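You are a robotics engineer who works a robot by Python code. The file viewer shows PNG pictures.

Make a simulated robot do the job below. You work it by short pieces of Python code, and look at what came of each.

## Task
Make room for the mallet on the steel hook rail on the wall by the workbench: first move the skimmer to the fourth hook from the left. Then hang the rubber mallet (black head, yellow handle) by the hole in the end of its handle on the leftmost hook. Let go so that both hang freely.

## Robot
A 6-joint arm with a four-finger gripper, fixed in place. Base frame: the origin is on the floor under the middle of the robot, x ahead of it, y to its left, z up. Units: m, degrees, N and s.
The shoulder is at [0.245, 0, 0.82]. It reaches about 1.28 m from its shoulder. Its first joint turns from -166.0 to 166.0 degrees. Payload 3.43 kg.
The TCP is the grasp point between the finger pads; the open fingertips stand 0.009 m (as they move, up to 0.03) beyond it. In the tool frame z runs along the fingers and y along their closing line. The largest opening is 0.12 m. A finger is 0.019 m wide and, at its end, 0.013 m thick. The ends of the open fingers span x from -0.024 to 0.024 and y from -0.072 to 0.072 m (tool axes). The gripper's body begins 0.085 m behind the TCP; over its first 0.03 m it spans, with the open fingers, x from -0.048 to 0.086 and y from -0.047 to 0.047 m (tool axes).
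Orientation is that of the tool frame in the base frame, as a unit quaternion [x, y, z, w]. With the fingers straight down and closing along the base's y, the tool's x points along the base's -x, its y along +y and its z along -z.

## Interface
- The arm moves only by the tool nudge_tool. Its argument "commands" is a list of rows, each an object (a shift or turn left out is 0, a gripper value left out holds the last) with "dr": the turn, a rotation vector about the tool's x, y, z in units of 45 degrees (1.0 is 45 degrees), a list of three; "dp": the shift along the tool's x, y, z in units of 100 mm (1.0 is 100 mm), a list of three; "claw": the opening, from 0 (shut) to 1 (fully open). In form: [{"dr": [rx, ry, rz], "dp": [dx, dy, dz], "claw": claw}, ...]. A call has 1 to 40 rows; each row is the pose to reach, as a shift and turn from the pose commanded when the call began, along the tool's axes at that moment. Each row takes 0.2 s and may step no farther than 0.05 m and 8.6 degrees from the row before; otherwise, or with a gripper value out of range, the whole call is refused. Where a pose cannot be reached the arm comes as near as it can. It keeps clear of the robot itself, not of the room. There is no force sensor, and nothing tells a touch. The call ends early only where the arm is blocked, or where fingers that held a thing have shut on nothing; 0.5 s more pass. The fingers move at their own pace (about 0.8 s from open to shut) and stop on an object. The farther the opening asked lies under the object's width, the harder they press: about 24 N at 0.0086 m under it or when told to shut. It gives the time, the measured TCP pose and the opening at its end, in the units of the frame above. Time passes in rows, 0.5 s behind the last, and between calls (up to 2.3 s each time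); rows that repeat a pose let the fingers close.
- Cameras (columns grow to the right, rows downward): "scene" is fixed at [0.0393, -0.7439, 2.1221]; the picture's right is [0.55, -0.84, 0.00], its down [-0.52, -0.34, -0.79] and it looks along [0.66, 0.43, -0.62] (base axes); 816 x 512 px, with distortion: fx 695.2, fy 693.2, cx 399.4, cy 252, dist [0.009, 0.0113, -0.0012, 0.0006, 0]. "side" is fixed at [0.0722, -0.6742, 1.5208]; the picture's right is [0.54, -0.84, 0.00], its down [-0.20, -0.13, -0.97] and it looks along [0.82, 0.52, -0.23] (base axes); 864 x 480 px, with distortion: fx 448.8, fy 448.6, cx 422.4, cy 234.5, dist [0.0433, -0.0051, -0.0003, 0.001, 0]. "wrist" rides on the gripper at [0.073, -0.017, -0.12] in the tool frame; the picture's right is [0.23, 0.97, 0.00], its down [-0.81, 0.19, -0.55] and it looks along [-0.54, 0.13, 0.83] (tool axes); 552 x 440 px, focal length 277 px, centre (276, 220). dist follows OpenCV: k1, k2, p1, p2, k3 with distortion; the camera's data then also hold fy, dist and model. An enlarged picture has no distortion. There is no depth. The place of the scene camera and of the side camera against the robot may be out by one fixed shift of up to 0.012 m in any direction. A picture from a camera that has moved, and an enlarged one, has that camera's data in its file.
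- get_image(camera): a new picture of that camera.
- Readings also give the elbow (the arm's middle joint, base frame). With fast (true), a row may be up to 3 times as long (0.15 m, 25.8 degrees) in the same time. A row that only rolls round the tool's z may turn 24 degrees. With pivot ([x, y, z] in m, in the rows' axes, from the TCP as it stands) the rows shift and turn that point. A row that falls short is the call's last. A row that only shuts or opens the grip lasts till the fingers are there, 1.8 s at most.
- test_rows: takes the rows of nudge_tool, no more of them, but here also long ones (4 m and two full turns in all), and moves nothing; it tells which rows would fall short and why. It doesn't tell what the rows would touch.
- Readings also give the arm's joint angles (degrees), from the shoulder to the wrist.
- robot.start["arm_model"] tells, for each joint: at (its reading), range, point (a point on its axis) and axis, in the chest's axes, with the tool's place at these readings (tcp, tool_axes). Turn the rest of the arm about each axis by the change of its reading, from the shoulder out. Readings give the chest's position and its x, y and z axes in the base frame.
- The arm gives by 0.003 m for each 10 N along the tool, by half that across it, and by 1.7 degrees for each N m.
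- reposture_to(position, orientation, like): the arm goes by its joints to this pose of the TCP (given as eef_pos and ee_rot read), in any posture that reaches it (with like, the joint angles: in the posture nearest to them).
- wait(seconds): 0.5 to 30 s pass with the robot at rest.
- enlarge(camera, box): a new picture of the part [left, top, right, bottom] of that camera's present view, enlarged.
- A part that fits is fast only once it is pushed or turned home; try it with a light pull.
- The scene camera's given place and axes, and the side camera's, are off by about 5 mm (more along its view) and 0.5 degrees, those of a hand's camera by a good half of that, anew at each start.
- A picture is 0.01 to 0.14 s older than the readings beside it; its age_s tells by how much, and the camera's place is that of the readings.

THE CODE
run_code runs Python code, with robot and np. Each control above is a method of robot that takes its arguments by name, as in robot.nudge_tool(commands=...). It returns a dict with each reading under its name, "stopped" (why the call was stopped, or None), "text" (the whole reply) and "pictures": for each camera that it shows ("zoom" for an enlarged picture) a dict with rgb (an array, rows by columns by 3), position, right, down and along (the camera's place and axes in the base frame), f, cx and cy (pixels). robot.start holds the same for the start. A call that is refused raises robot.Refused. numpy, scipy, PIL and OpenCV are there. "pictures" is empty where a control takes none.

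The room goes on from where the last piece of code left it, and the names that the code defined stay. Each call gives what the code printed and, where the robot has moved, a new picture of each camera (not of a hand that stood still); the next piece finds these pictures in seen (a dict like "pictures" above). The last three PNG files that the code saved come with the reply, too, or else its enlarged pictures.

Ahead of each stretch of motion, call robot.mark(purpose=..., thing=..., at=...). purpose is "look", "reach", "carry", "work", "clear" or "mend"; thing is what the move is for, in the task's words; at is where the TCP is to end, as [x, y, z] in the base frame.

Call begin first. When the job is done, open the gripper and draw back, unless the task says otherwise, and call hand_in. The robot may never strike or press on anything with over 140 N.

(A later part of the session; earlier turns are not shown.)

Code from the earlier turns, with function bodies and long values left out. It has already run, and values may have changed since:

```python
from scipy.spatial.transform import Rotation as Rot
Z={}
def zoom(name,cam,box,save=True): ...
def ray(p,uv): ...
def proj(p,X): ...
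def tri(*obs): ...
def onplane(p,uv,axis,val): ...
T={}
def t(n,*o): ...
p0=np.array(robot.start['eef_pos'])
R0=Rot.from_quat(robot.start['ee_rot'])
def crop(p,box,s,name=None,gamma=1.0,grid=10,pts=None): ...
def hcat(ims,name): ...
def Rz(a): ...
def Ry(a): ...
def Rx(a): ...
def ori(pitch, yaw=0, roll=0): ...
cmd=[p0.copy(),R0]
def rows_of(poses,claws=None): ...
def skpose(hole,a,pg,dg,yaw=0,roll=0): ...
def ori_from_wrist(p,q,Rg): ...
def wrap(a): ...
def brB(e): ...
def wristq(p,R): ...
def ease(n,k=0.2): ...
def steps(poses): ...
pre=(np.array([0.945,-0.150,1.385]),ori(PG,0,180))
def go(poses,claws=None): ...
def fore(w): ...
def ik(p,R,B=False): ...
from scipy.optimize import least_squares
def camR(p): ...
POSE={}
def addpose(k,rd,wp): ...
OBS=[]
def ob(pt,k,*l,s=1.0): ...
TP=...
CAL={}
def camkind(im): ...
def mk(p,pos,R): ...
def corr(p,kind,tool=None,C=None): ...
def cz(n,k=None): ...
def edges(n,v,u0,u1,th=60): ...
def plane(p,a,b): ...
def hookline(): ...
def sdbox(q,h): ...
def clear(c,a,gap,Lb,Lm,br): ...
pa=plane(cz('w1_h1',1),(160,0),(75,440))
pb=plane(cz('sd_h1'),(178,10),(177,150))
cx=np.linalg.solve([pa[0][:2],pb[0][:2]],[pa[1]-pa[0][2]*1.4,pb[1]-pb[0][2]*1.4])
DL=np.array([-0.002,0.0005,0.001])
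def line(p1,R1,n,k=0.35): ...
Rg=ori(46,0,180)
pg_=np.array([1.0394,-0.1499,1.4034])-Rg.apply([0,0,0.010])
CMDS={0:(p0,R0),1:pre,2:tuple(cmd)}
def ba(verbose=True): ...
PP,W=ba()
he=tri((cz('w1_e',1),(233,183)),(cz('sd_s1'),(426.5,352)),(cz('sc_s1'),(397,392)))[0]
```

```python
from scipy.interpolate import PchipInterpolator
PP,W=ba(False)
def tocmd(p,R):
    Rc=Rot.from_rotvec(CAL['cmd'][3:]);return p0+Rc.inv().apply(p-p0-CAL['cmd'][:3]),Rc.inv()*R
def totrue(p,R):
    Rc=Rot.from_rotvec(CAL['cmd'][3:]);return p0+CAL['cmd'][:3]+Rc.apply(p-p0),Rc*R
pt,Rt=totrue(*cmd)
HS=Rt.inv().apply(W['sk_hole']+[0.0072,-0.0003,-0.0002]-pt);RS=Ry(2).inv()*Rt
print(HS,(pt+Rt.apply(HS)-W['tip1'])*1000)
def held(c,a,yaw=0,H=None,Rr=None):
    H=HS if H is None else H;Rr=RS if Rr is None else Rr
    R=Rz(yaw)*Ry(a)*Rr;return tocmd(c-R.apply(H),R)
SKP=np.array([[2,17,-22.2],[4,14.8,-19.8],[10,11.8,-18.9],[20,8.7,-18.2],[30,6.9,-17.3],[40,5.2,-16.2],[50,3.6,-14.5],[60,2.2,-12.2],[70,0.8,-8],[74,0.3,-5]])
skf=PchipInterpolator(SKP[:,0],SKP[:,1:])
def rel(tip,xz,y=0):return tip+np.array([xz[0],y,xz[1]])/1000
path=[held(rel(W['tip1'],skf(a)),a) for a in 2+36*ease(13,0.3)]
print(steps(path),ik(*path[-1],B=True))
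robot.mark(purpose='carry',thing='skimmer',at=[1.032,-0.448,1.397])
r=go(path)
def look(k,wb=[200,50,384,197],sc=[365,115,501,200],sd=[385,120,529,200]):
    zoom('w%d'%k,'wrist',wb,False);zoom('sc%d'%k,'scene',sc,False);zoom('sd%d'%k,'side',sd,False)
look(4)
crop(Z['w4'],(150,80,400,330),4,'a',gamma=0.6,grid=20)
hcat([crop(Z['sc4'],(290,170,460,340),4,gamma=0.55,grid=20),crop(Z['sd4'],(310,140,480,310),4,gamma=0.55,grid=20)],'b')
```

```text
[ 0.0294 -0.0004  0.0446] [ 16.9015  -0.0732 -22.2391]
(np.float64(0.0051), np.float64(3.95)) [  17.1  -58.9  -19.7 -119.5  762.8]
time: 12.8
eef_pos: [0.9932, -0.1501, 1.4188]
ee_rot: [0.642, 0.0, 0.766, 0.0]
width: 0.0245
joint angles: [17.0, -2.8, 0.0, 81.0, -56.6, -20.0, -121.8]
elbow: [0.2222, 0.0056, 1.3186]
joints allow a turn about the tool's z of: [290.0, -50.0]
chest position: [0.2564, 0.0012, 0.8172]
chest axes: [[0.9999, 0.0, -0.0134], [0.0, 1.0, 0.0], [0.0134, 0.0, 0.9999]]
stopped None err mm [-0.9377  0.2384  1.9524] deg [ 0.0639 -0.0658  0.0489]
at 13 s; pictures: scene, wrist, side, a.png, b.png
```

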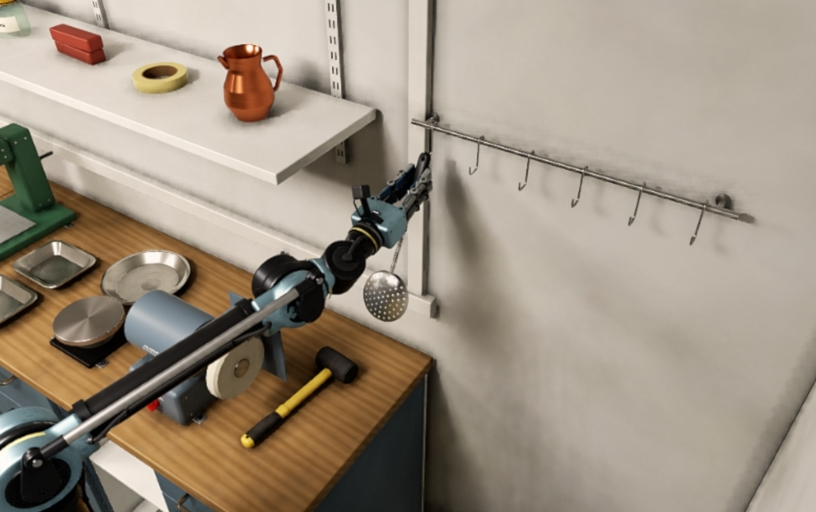

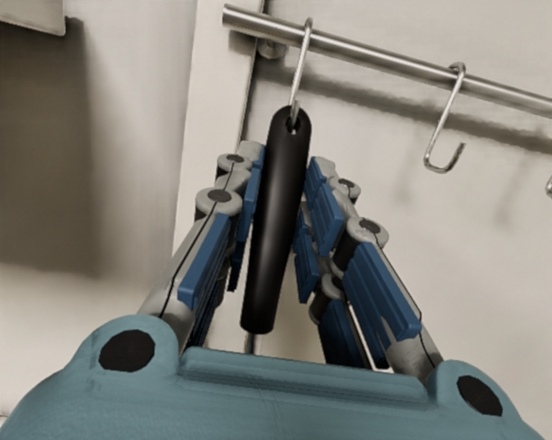

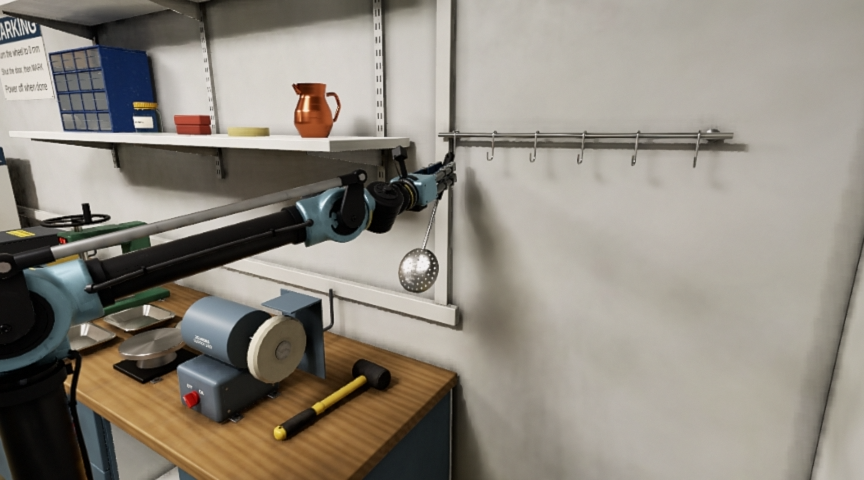

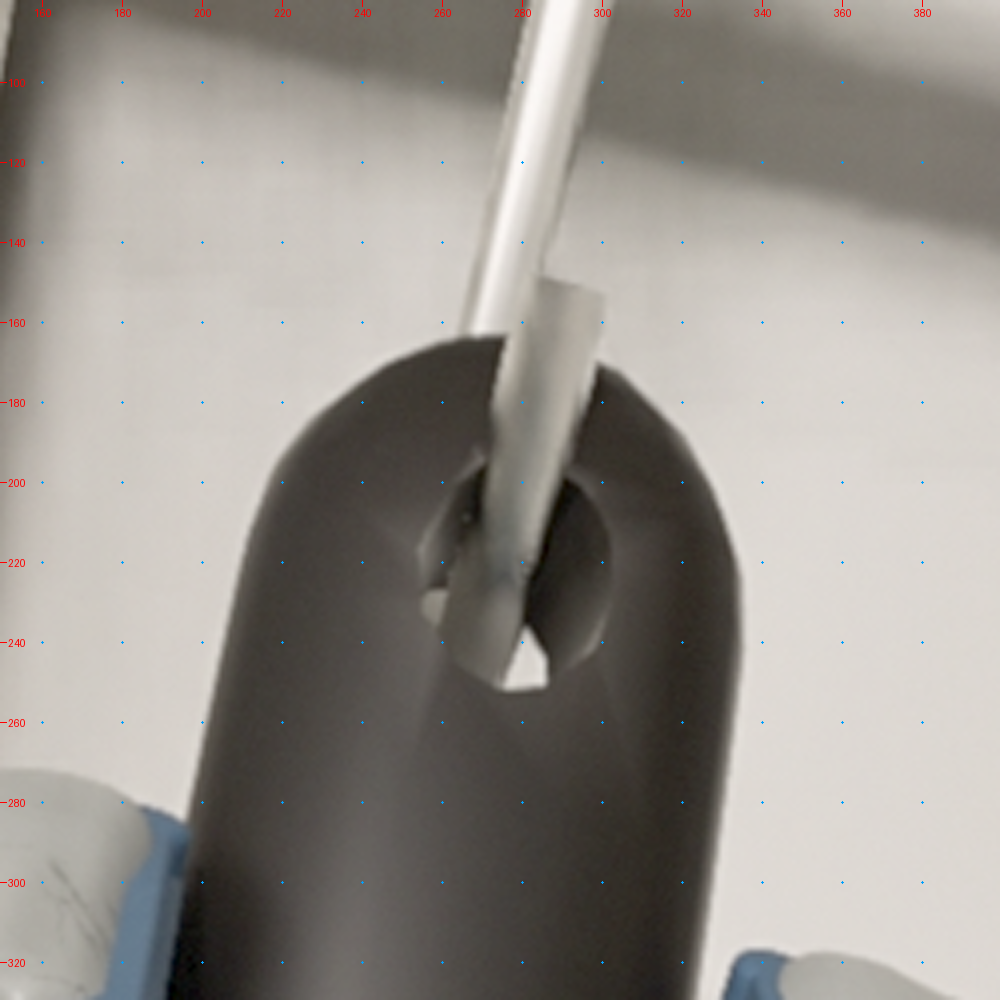

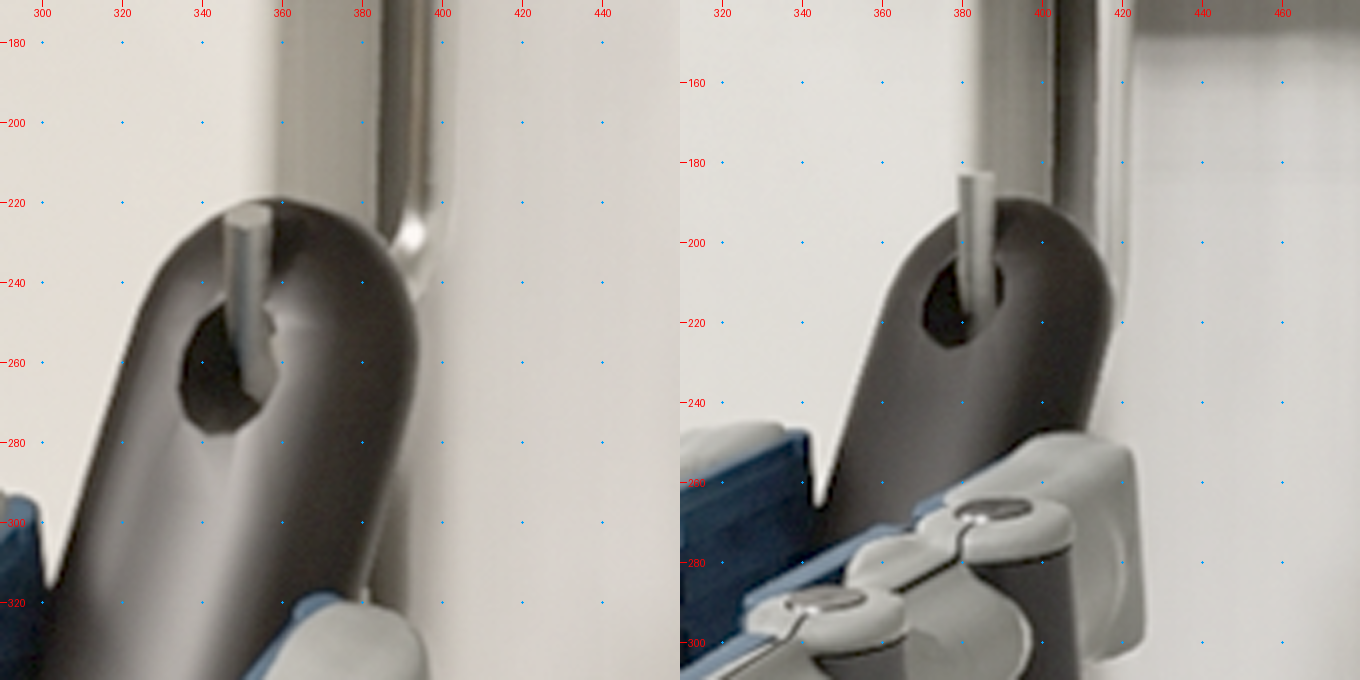

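```python
addpose(4,r,Z['w4']);CMDS[4]=tuple(cmd)
zoom('w4_h2','wrist',[395,100,510,192],False);zoom('w4_e','wrist',[200,270,315,362],False)
zoom('sc4_b','scene',[320,240,456,325],False);zoom('sd4_b','side',[350,220,494,300],False)
zoom('sc_gd2','scene',[170,325,320,419],False);zoom('sd_gd2','side',[200,280,400,391],False)
hcat([crop(Z['w4_h2'],(120,100,400,400),2,grid=20),crop(Z['w4_e'],(160,180,400,440),2,grid=20)],'a')
hcat([crop(Z['sc4_b'],(240,100,560,510),2,grid=20),crop(Z['sd4_b'],(270,80,560,450),2,grid=20)],'b')
hcat([crop(Z['sc_bw'],(240,0,560,340),2,grid=20),crop(Z['sd_bw'],(290,0,560,280),2,grid=20)],'c')
h=tri((cz('sc4'),(347,261.5)),(cz('sd4'),(380.5,215.3)),(corr(Z['w4'],'wrist',totrue(*cmd)),(278.5,224)));print(h,(h[0]-W['tip1'])*1000)
pt,Rt=totrue(*cmd);print(Rt.inv().apply(h[0]-pt),proj(corr(Z['w4'],'wrist',totrue(*cmd)),W['tip1']),proj(corr(Z['w4_h2'],'wrist',totrue(*cmd)),W['tip2']))
```

```text
pose 4 [ 0.9932 -0.1501  1.4188] [ 0.9921 -0.1497  1.4196] [-0.0086  0.019   0.1756]
(array([ 1.0216, -0.1498,  1.4595]), [0.1, 0.2, 0.3]) [ -3.2565  -0.2698 -11.9378]
[ 0.0354 -0.0001  0.0367] [291.9685 154.8138] [324.4987 210.3605]
at 13 s; pictures: a.png, b.png, c.png
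```

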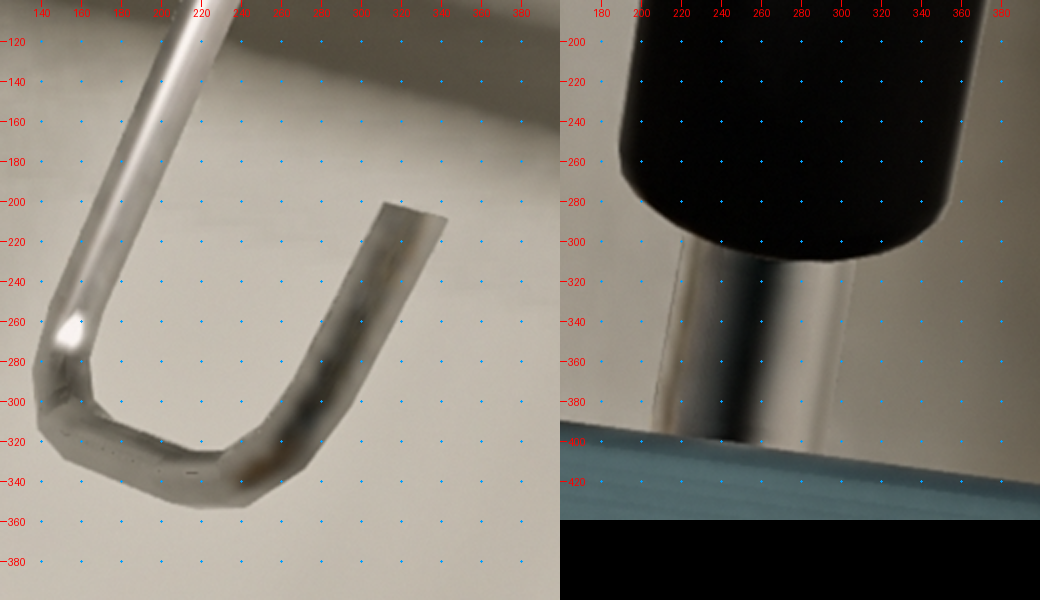

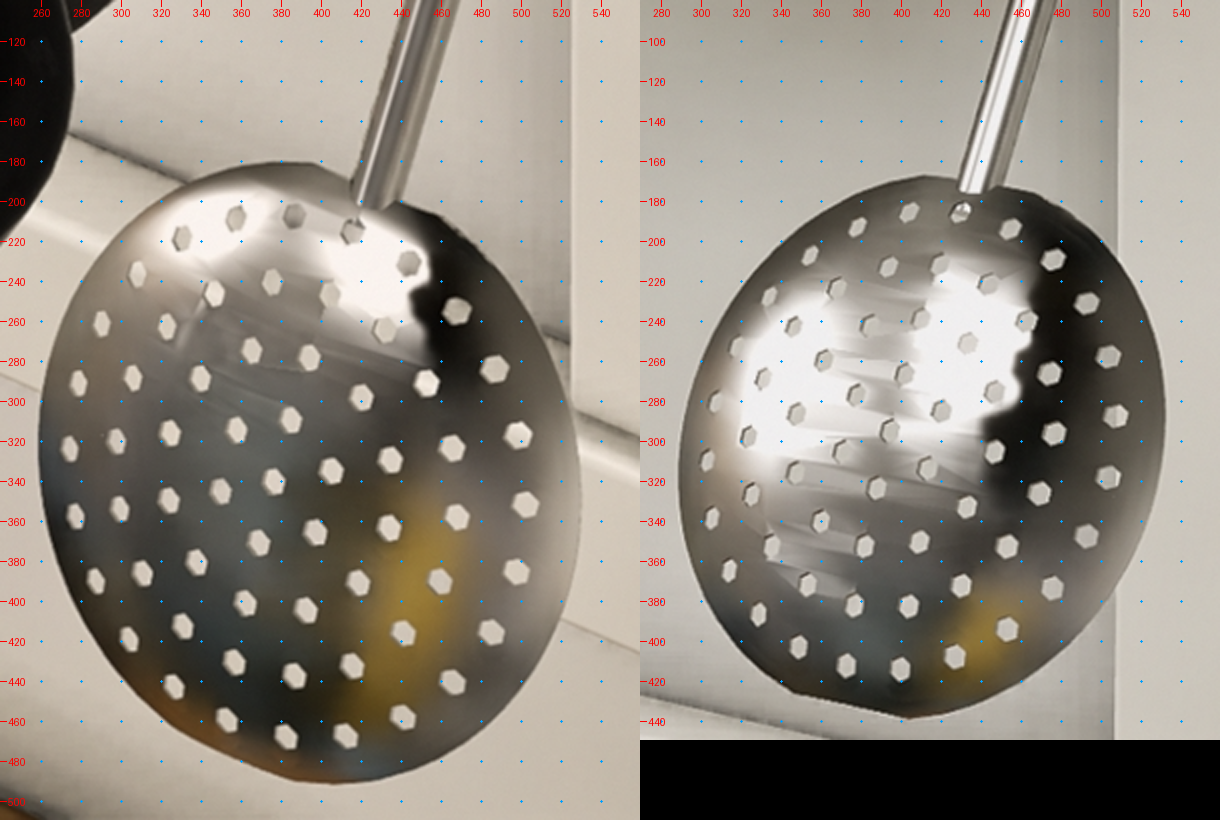

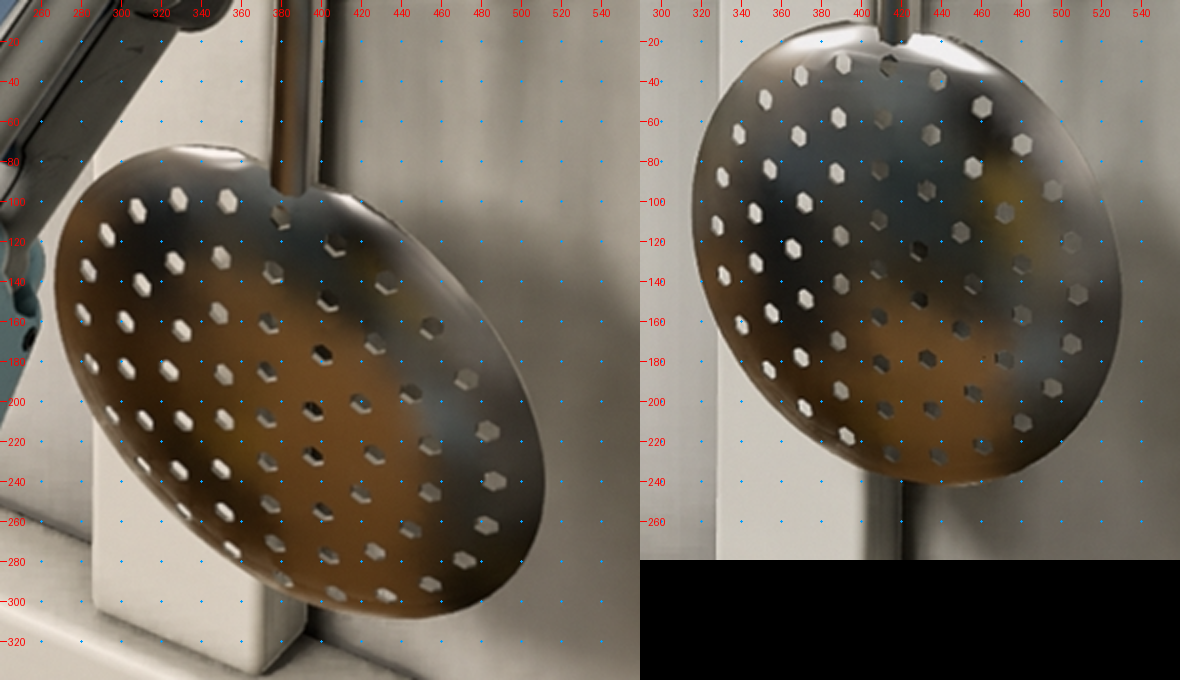

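```python
ob('tip1',4,('w4',(292,151)),s=1.5);ob('tip2',4,('w4_h2',(327,204.5)),s=2)
ob('h4',4,('sc4',(346.5,261)),('sd4',(380,214.8)),('w4',(278,223.5)),s=1.5);T['h4']=h[0]
PP,W=ba()
n0=tri((cz('sc_bw'),(380,107)),(cz('sd_bw'),(414,32)));n4=tri((cz('sc4_b'),(415.5,215)),(cz('sd4_b'),(429.5,185)))
print(n0,n4)
for hh,nn in((W['sk_hole'],n0[0]),(W['h4'],n4[0])):
    d=hh-nn;print(d,np.linalg.norm(d),np.degrees(np.arctan2(d[0],d[2])))
for k,X in((2,W['sk_hole']),(2,n0[0]),(4,W['h4']),(4,n4[0])):print(k,PP[k][1].inv().apply(X-PP[k][0]))
```

```text
cost 23.347388219017887
scene [-2.4592 -1.4549  8.5451] [ 0.3135  0.039  -0.0658]
side [ 2.383  -0.1732  7.3267] [ 0.0641  0.0165 -0.1737]
wrist [-2.7489 -0.8871  4.7822] [ 0.1053  0.3351 -0.0196]
cmd [-0.9911  1.2024  1.298 ] [ 0.1015 -0.1892 -0.0667]
pose 0 [ 0.917 -0.152  1.072] [-0.7544  1.0325  0.9121] [ 0.0849 -0.0497 -0.0513] [-0.7544  1.0325  0.9121]
pose 1 [ 0.9426 -0.1494  1.3866] [ 0.0329  0.6829 -0.1629] [-0.021  -0.0723  0.0835] [-2.3671  0.5829  1.6371]
pose 2 [ 1.0322 -0.1497  1.3968] [-0.5511  0.535   0.6188] [0.0088 0.0356 0.0838] [-2.2045  0.735   1.6122]
pose 4 [ 0.9923 -0.1499  1.4186] [-0.9472  0.2256 -0.1979] [ 0.035  -0.031  -0.0955] [-1.8848  0.4639  1.7545]
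corner [ 1.0948 -0.146   0.8503] [2.8 1.5 3.1]
h4 [ 1.0232 -0.1497  1.4593] [1.3 0.5 0.9]
m_face [ 0.9158 -0.0256  0.8799] [1.4 1.2 1.9]
railL [ 1.0645 -0.0997  1.507 ] [1.4 0.7 1.1]
sk_hole [ 1.036  -0.1493  1.4495] [1.1 0.5 0.9]
tip1 [ 1.0263 -0.1495  1.4715] [1.  0.4 0.9]
tip2 [ 1.0264 -0.2489  1.4716] [1.  0.5 0.9]
tip3 [ 1.0264 -0.3485  1.4716] [1.  0.7 0.9]
tip4 [ 1.0265 -0.448   1.4716] [1.1 1.  0.9]
tip5 [ 1.0265 -0.5476  1.4716] [1.2 1.3 0.9]
tip6 [ 1.0266 -0.6472  1.4716] [1.4 1.6 1. ]
b [ 0.0256  0.0309 -0.0905] [1.  0.2 0.5]
d0 [ 0.0256  0.0722 -0.0236] [0.9 0.3 0.6]
d1 [ 0.0254  0.0427 -0.0046] [0.9 0.2 0.7]
d2 [ 0.0255  0.0337 -0.0034] [0.9 0.2 0.7]
m0 [ 0.0255  0.0731 -0.0575] [1.  0.3 0.6]
m1 [ 0.0254  0.0435 -0.0384] [0.9 0.2 0.6]
m2 [ 0.0255  0.0347 -0.0372] [1.  0.3 0.6]
tipcorner [0.023  0.0618 0.0084] [0.9 0.9 0.8]
(array([ 1.0335, -0.1491,  1.2112]), [0.1, 0.1]) (array([ 0.9017, -0.1509,  1.2544]), [0.1, 0.1])
[ 0.0026 -0.0001  0.2383] 0.23830931904344968 0.6169846734312714
[0.1215 0.0012 0.205 ] 0.23826249427879204 30.65960317983737
2 [ 0.0337 -0.0006  0.0406]
2 [-0.1295  0.0001 -0.1331]
4 [ 0.0346 -0.0002  0.0376]
4 [-0.1458  0.0013 -0.1179]
at 13 s; pictures: none, as the robot has not moved
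```

```python
pt,Rt=totrue(*cmd)
c4=W['h4']+Ry(32).apply([0.0072,0,0]);HS=Rt.inv().apply(c4-pt);RS=Ry(32).inv()*Rt
SKP=np.array([[2,15.5,-21.6],[4,14.3,-19.8],[10,11.8,-18.9],[20,8.7,-18.2],[30,6.9,-17.3],[40,5.2,-16.2],[50,3.6,-14.5],[60,2.2,-12.2],[70,0.8,-8],[74,0.3,-5]])
skf=PchipInterpolator(SKP[:,0],SKP[:,1:])
off=c4-rel(W['tip1'],skf(32))
path=[held(rel(W['tip1'],skf(32-30*s))+off*(1-s)**2,32-30*s) for s in ease(10,0.3)]
Rg=ori(33,0,180);cg=rel(W['tip1'],(15.5,-22.2))+Ry(2).apply([0,0,-0.168]);G2=tocmd(cg-Rg.apply([0,0,0.016]),Rg);print(cg,G2[0],path[-1][0],ik(*G2,B=True))
def seg(A,B,n,k=0.35):
    dr=(A[1].inv()*B[1]).as_rotvec();return [(A[0]+(B[0]-A[0])*s,A[1]*Rot.from_rotvec(dr*s)) for s in ease(n,k)]
full=path+[path[-1]]*2+seg(path[-1],G2,8);cl=[None]*11+[0.33]*9
print(steps(full))
robot.mark(purpose='mend',thing='skimmer',at=G2[0].tolist())
r=go(full,cl)
look(5,wb=[150,0,426,220],sc=[310,140,550,290],sd=[320,140,590,290])
crop(Z['w5'],(0,0,552,440),1.5,'a',grid=40)
hcat([crop(Z['sc5'],(250,0,520,510),2,gamma=0.7,grid=20),crop(Z['sd5'],(290,0,560,480),2,gamma=0.7,grid=20)],'b')
```

```text
[ 1.036  -0.1495  1.2814] [ 1.0242 -0.1502  1.2711] [ 1.0301 -0.1501  1.3975] [  15.2  -22.1  -35.9 -153.3  666.4]
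(np.float64(0.0243), np.float64(4.29))
time: 17.5
eef_pos: [1.0222, -0.1504, 1.2704]
ee_rot: [0.477, 0.002, 0.879, -0.002]
width: 0.0396
joint angles: [15.2, 7.8, 0.0, 111.6, -21.8, -36.9, -153.5]
elbow: [0.3078, -0.018, 1.3148]
joints allow a turn about the tool's z of: [320.0, -20.0]
chest position: [0.2563, 0.0012, 0.8172]
chest axes: [[0.9999, 0.0, -0.0133], [0.0, 1.0, 0.0], [0.0133, 0.0, 0.9999]]
stopped None err mm [-1.9972 -0.1661 -0.6716] deg [ 0.01   -0.215   0.2442]
at 17 s; pictures: scene, wrist, side, a.png, b.png
```

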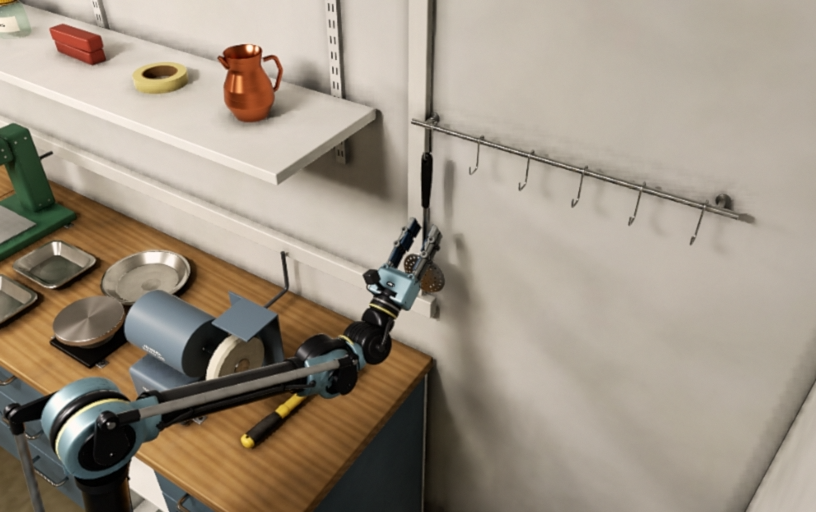

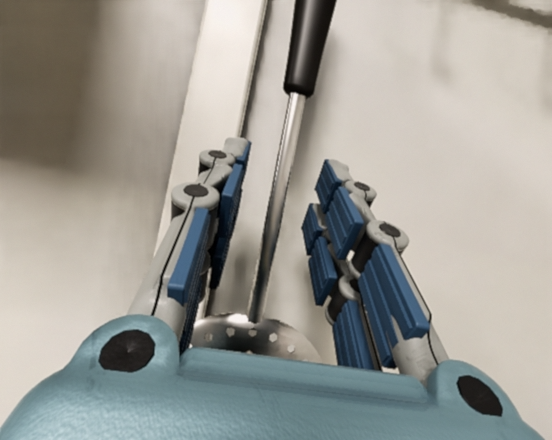

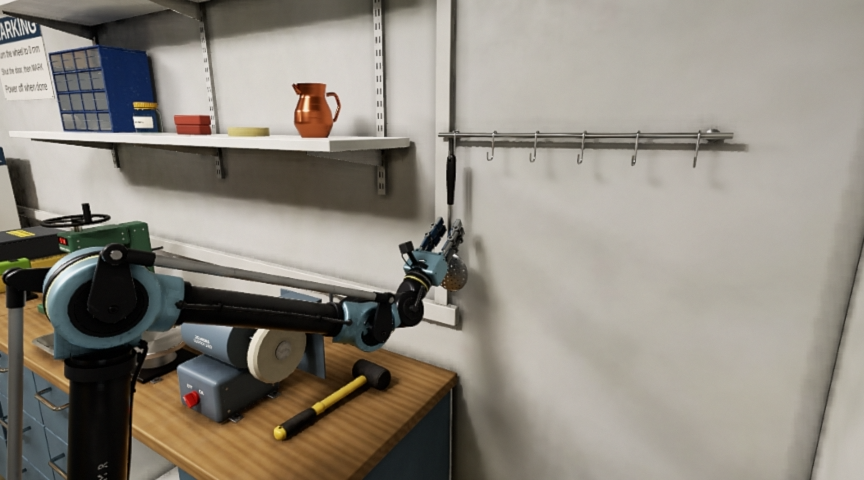

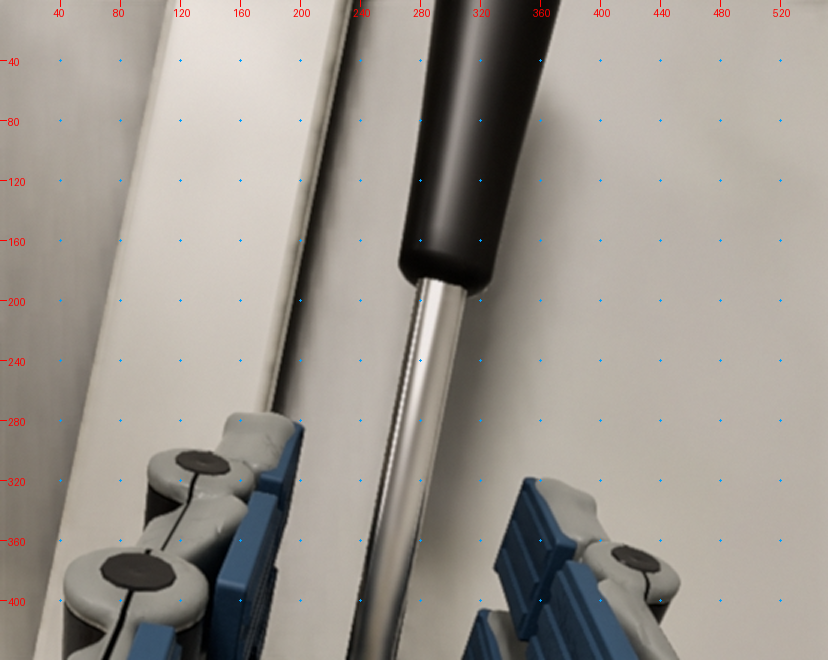

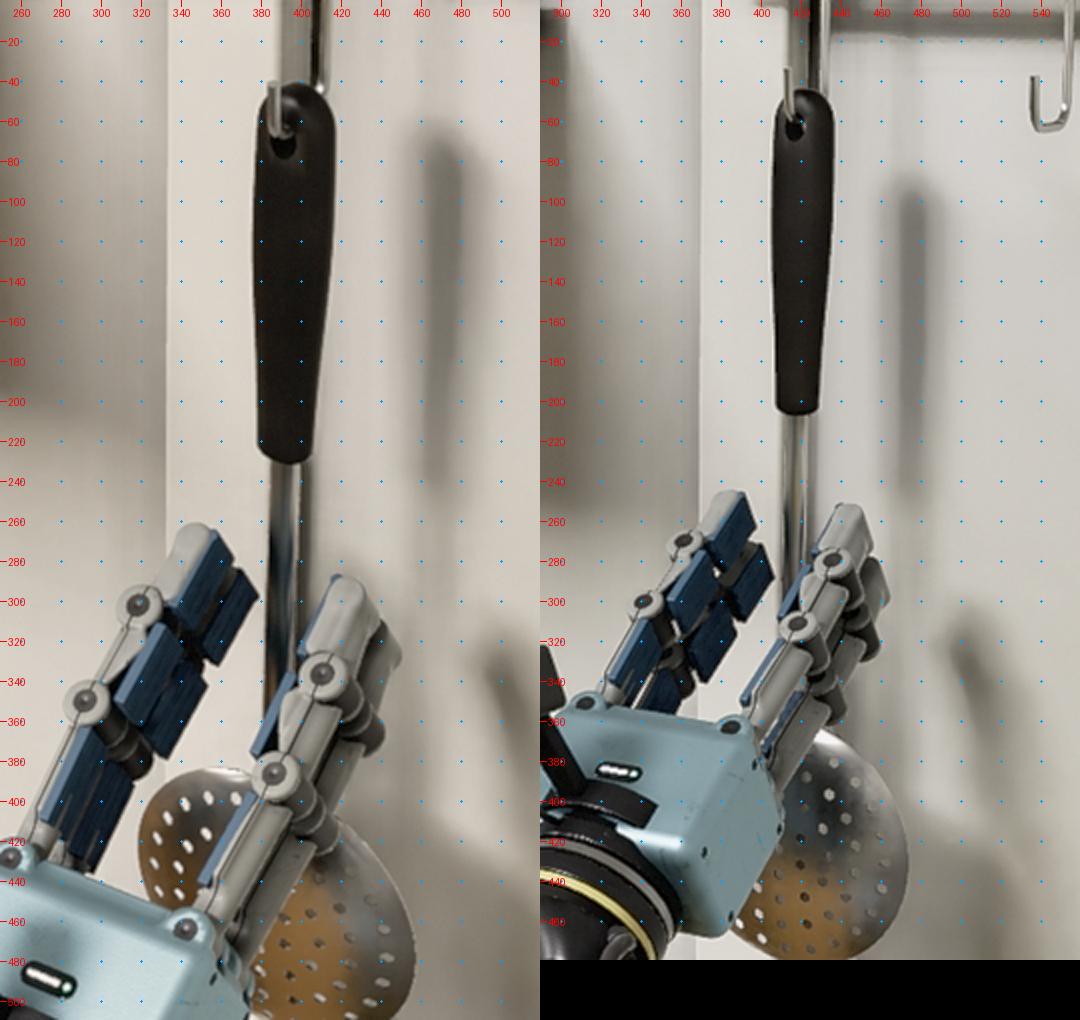

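```python
r=go([tuple(cmd)],[0.0])
look(6,wb=[230,40,368,150]);zoom('w6_n','wrist',[170,270,308,380],False);zoom('sc6_e','scene',[360,180,496,265],False);zoom('sd6_e','side',[380,185,524,265],False)
hcat([crop(Z['w6'],(160,100,400,300),3,gamma=0.6,grid=20),crop(Z['w6_n'],(140,140,440,340),3,grid=20)],'a')
hcat([crop(Z['sc6'],(290,170,460,340),4,gamma=0.55,grid=20),crop(Z['sd6'],(310,140,480,310),4,gamma=0.55,grid=20)],'b')
hcat([crop(Z['sc6_e'],(270,110,470,470),3,gamma=0.7,grid=20),crop(Z['sd6_e'],(320,70,520,430),3,gamma=0.7,grid=20)],'c')
```

```text
time: 18.2
eef_pos: [1.0223, -0.15, 1.2699]
ee_rot: [0.477, 0.001, 0.879, -0.002]
width: 0.0093
joint angles: [15.2, 7.8, 0.0, 111.7, -21.8, -36.8, -153.6]
elbow: [0.3078, -0.018, 1.3148]
joints allow a turn about the tool's z of: [320.0, -20.0]
chest position: [0.2563, 0.0012, 0.8172]
chest axes: [[0.9999, 0.0, -0.0133], [0.0, 1.0, 0.0], [0.0133, 0.0, 0.9999]]
stopped None err mm [-1.8972  0.2339 -1.1716] deg [ 0.1106 -0.215   0.1894]
at 18 s; pictures: scene, wrist, side, a.png, b.png, c.png
```

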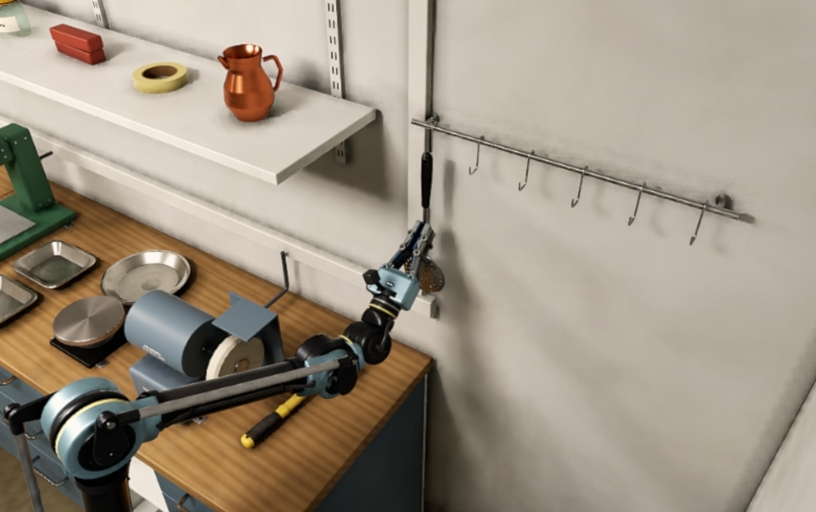

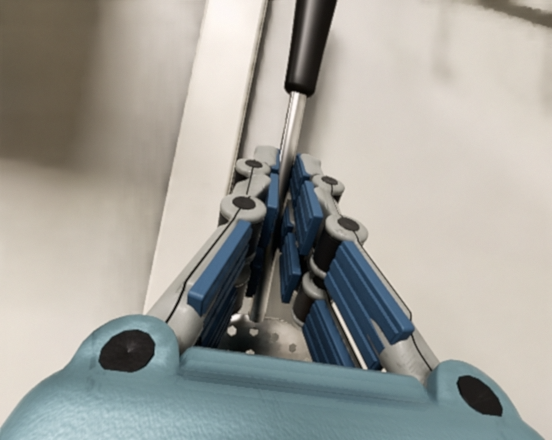

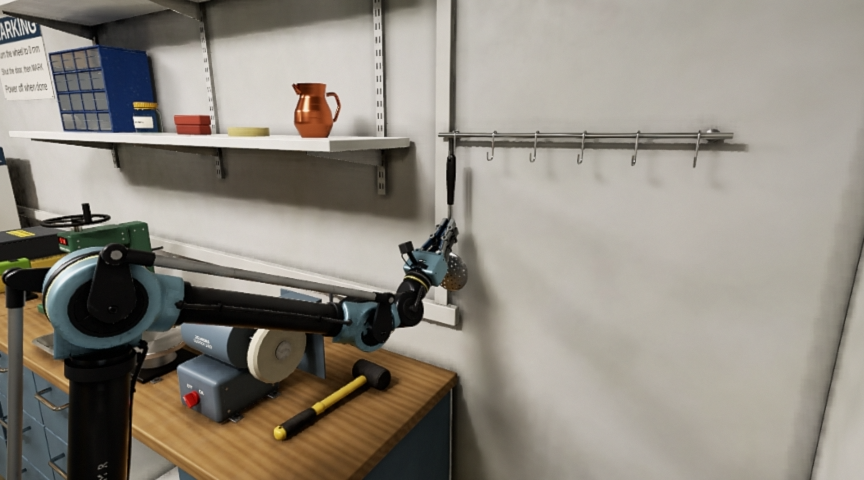

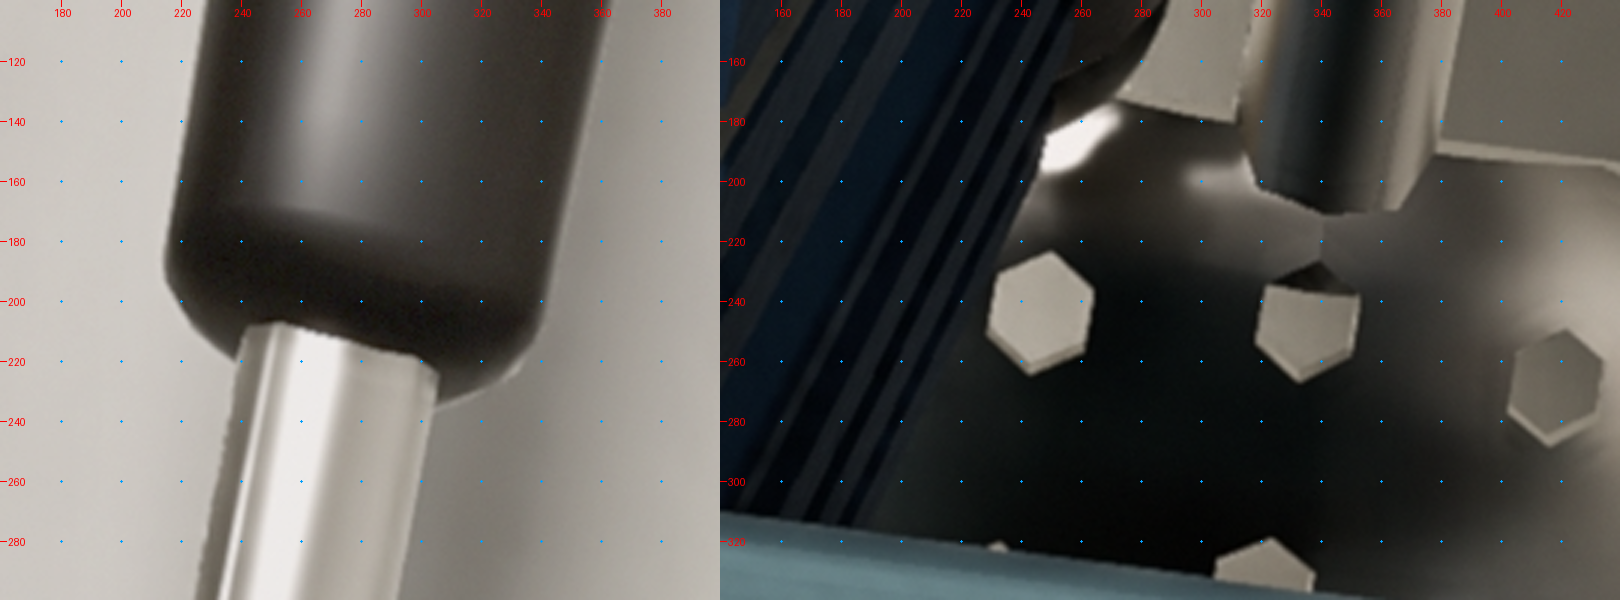

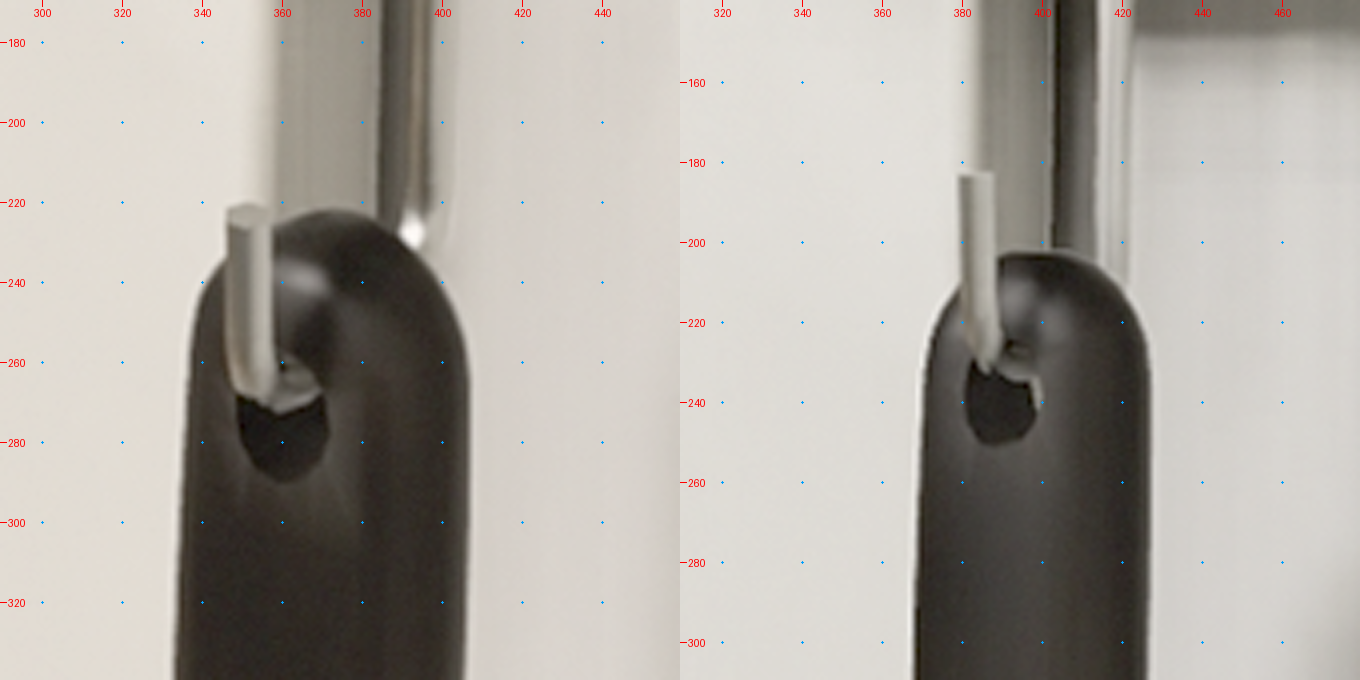

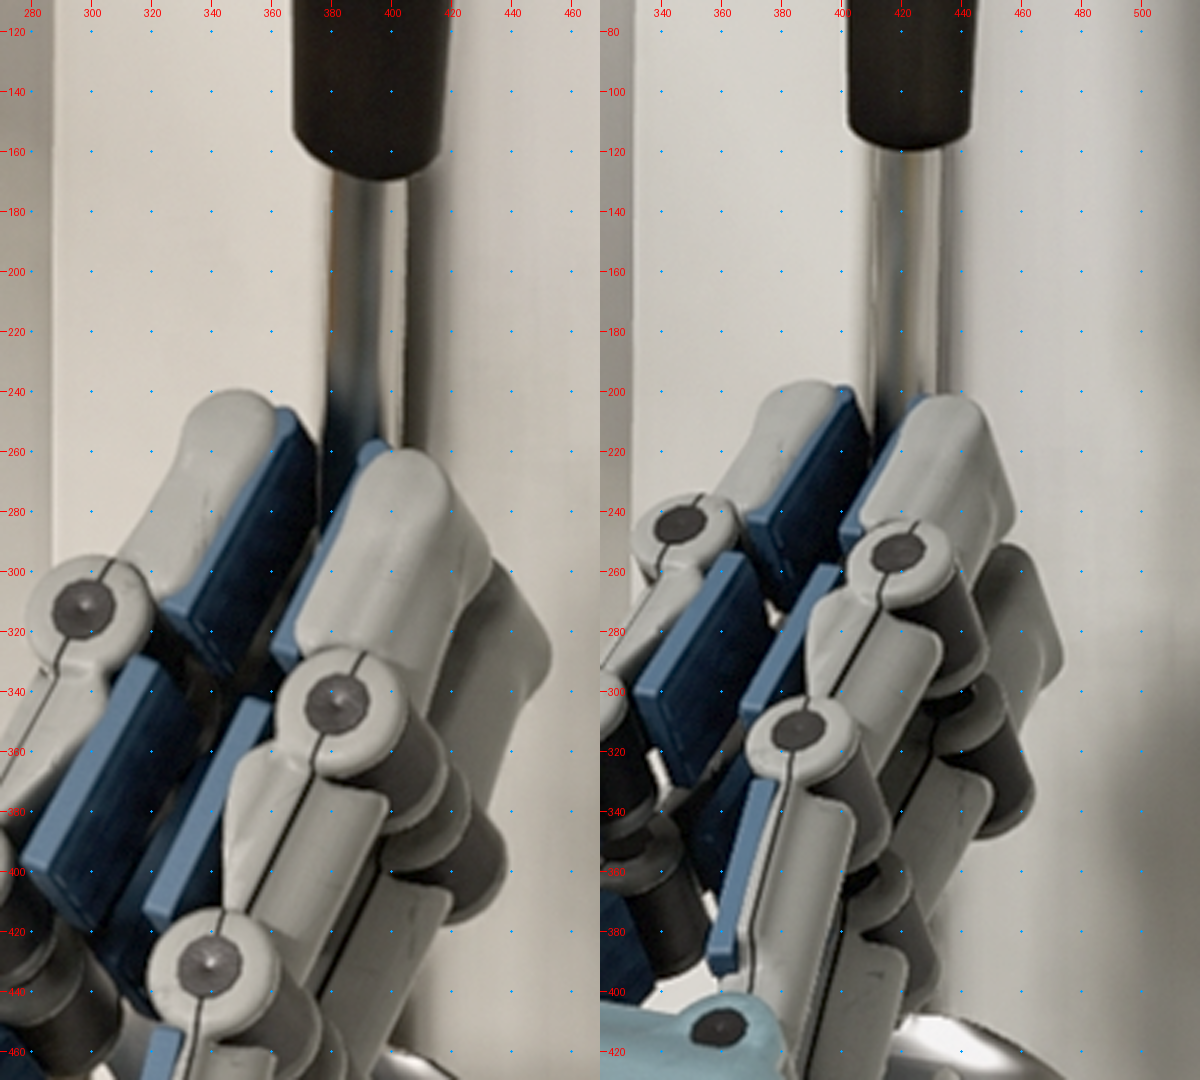

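```python
addpose(6,r,Z['w6'])
ob('d6-',6,('sc6_e',(297.3,312)),('sd6_e',(346,244)));ob('d6+',6,('sc6_e',(382,343.8)),('sd6_e',(419,253.7)))
ob('m6+',6,('sc6_e',(339.5,431)),('sd6_e',(385.3,313.3)));ob('b+',6,('sd6_e',(359.3,412)))
TP.update(d6=[0.025,0.017,-0.004],m6=[0.025,0.018,-0.038])
ob('h6',6,('sc6',(360,273.3)),('sd6',(389.8,237.5)),s=1.5);T['h6']=W['sk_hole']
PP,W=ba(False);print(PP[6][0],(PP[6][0]-cmd[0])*1000,(W['h6']-W['tip1'])*1000)
def neck(n,uv,tool,hole):
    o,d=ray(corr(Z[n],'wrist',tool),uv);b=(o-hole)@d;s=-b+np.sqrt(b*b-((o-hole)@(o-hole)-0.2383**2));return o+s*d
nk=neck('w6_n',(336,247),PP[6],W['h6']);d=W['h6']-nk;a6=np.degrees(np.arctan2(d[0],d[2]))+1.4;print(nk,a6)
pt,Rt=PP[6];c6=W['h6']+Ry(a6).apply([0.0072,0,0]);HS=Rt.inv().apply(c6-pt);RS=Ry(a6).inv()*Rt;print(HS)
print('neck tool',Rt.inv().apply(nk-pt))
path=[held(rel(W['tip1'],skf(a)),a) for a in 2+36*ease(13,0.3)]
print(steps(path),ik(*path[-1],B=True),(path[0][0]-cmd[0])*1000)
assert abs(a6-2)<1.5
robot.mark(purpose='carry',thing='skimmer',at=[1.022,-0.448,1.272])
r=go(path)
look(7,wb=[230,40,368,150]);zoom('w7_n','wrist',[170,270,308,380],False)
hcat([crop(Z['w7'],(160,100,400,300),2,gamma=0.6,grid=20),crop(Z['w7_n'],(140,140,440,340),2,grid=20)],'a')
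hcat([crop(Z['sc7'],(290,170,460,340),4,gamma=0.55,grid=20),crop(Z['sd7'],(310,140,480,310),4,gamma=0.55,grid=20)],'b')
```

```text
pose 6 [ 1.0223 -0.15    1.2699] [ 1.0223 -0.1493  1.2719] [ 0.0203 -0.0265  0.008 ]
[ 1.0223 -0.1497  1.2718] [-1.8534  0.5759  0.743 ] [  6.6257   0.585  -21.7185]
[ 1.0269 -0.1495  1.2117] 2.856322603282423
[ 0.1394 -0.0007  0.1118]
neck tool [-0.0529 -0.0002 -0.0289]
(np.float64(0.0137), np.float64(3.95)) [ 20.5 -96.4 -20.9 -83.7 677.9] [ 2.252  -0.7393  0.2057]
time: 21.2
eef_pos: [0.9149, -0.1511, 1.3205]
ee_rot: [0.719, 0.001, 0.695, -0.002]
width: 0.0093
joint angles: [20.4, -12.1, 0.0, 86.1, -93.5, -20.7, -86.6]
elbow: [0.1452, 0.035, 1.3069]
joints allow a turn about the tool's z of: [250.0, -90.0]
chest position: [0.2563, 0.0012, 0.8172]
chest axes: [[0.9999, 0.0, -0.0133], [0.0, 1.0, 0.0], [0.0133, 0.0, 0.9999]]
stopped None err mm [-1.9036 -0.0866  1.498 ] deg [ 0.0496 -0.4011 -0.0265]
at 21 s; pictures: scene, wrist, side, a.png, b.png
```

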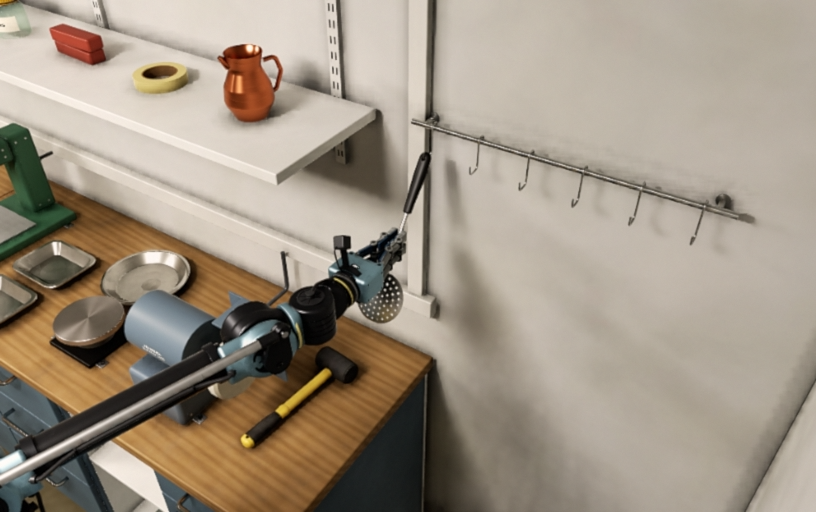

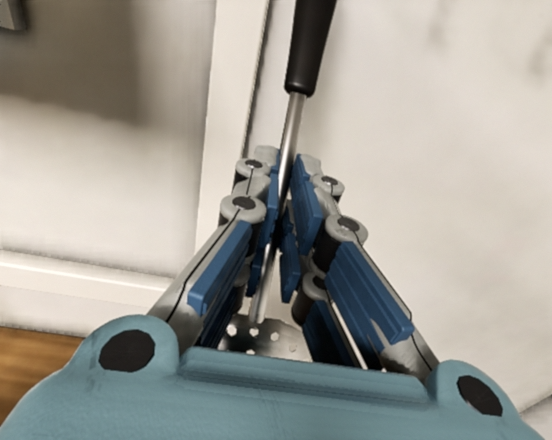

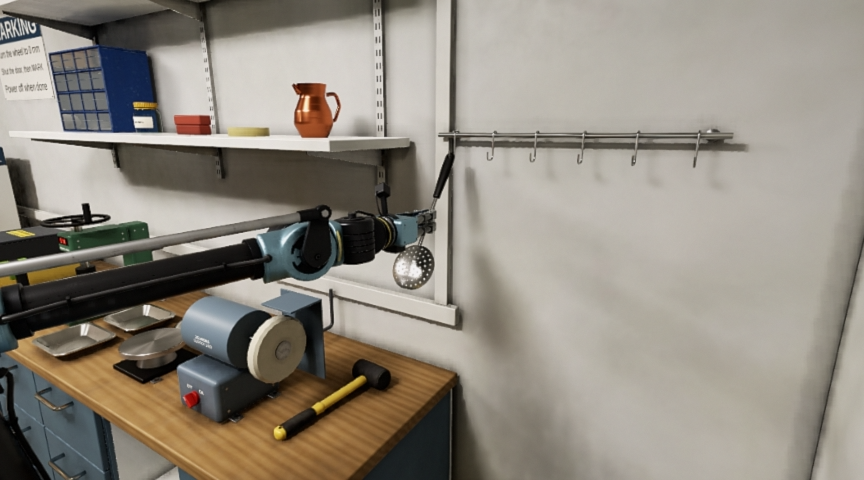

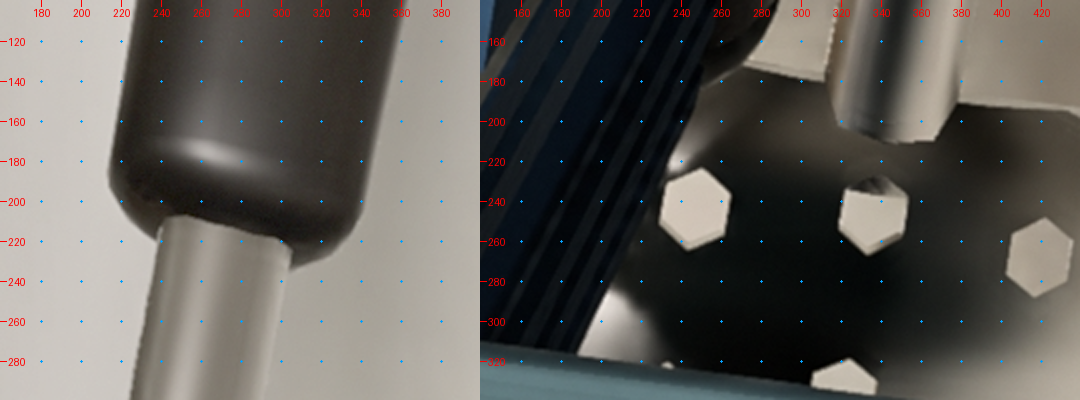

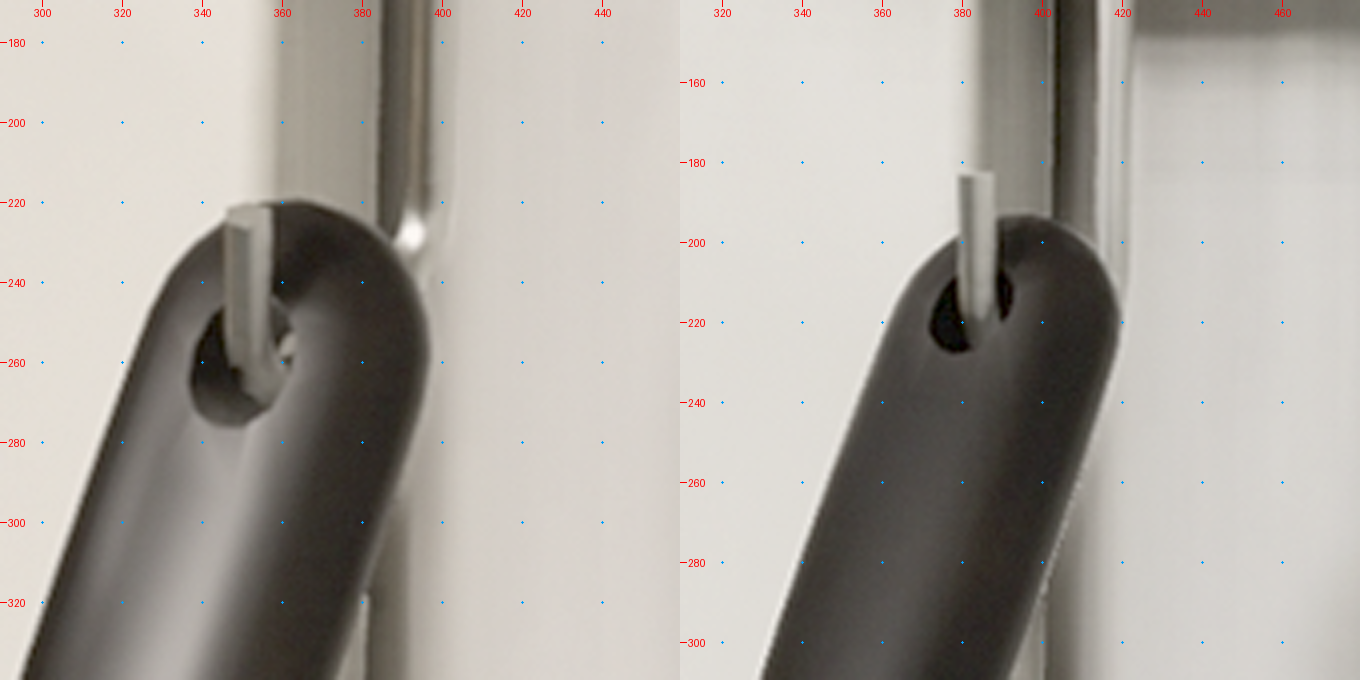

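```python
h=tri((cz('sc7'),(350.5,260.8)),(cz('sd7'),(382.8,216.5)));c7=h[0]+Ry(38).apply([0.0072,0,0])
e7=c7-rel(W['tip1'],skf(38));print(h,(c7-W['tip1'])*1000,e7*1000)
assert np.linalg.norm(e7)<0.004
t1=W['tip1']-e7*0.8;t4=W['tip4']-e7*0.8
# knots: row index, a, hole position, yaw
K=[(0,38,rel(W['tip1'],skf(38)),0),(2,41,rel(t1,skf(41)),0),(5,50,rel(t1,skf(50)),0),(8,60,rel(t1,skf(60)),0),(11,69,rel(t1,skf(69)),0),(13,72,rel(t1,(-0.3,-2)),0),(15,72,rel(t1,(-2.2,6)),0),(17,71,rel(t1,(-5,18)),0),(19,69,rel(t1,(-20,26),-10),0),(25,66,rel(t1,(-45,28),-150),-4),(31,69,rel(t4,(-18,22),8),-8),(34,70,rel(t4,(-3,14)),-8)]
def knots(K,**kw):
    f=PchipInterpolator([k[0] for k in K],[[k[1],*k[2],k[3]] for k in K])
    return [held(v[1:4],v[0],v[4],**kw) for v in f(np.arange(1,K[-1][0]+1))]
path=knots(K);print(steps(path));print(ik(*path[15],B=True),ik(*path[-1],B=True))
tx=robot.test_rows(commands=rows_of(path))['text'];print(tx)
if tx.startswith('every'):
    r=go(path)
    look(8,wb=[230,40,368,150],sc=[505,160,641,245],sd=[505,120,649,200])
    hcat([crop(Z['w8'],(160,100,400,300),2,gamma=0.6,grid=20)],'a')
    hcat([crop(Z['sc8'],(320,130,490,300),4,gamma=0.55,grid=20),crop(Z['sd8'],(360,110,530,280),4,gamma=0.55,grid=20)],'b')
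```

```text
(array([ 1.0251, -0.1498,  1.4589]), [0.0, 0.0]) [  4.3831  -0.3197 -17.2006] [-1.1488 -0.3197 -0.7469]
(np.float64(0.0271), np.float64(3.41))
[  21.4 -152.9  -41.3  -33.8  873.9] [  45.6 -137.7  -49.4  -53.7  942.8]
every row is in reach
time: 28.5
eef_pos: [0.8548, -0.4248, 1.4352]
ee_rot: [0.882, -0.06, 0.467, 0.029]
width: 0.0093
joint angles: [45.7, 13.0, 0.0, 51.6, -136.8, -49.1, -54.7]
elbow: [0.3229, -0.0788, 1.3033]
joints allow a turn about the tool's z of: [220.0, -120.0]
chest position: [0.2563, 0.0012, 0.8172]
chest axes: [[0.9999, 0.0, -0.0133], [0.0, 1.0, 0.0], [0.0133, 0.0, 0.9999]]
stopped None err mm [-2.9856  0.9273  1.9409] deg [ 0.1655 -0.1351  0.201 ]
at 28 s; pictures: scene, wrist, side, a.png, b.png
```

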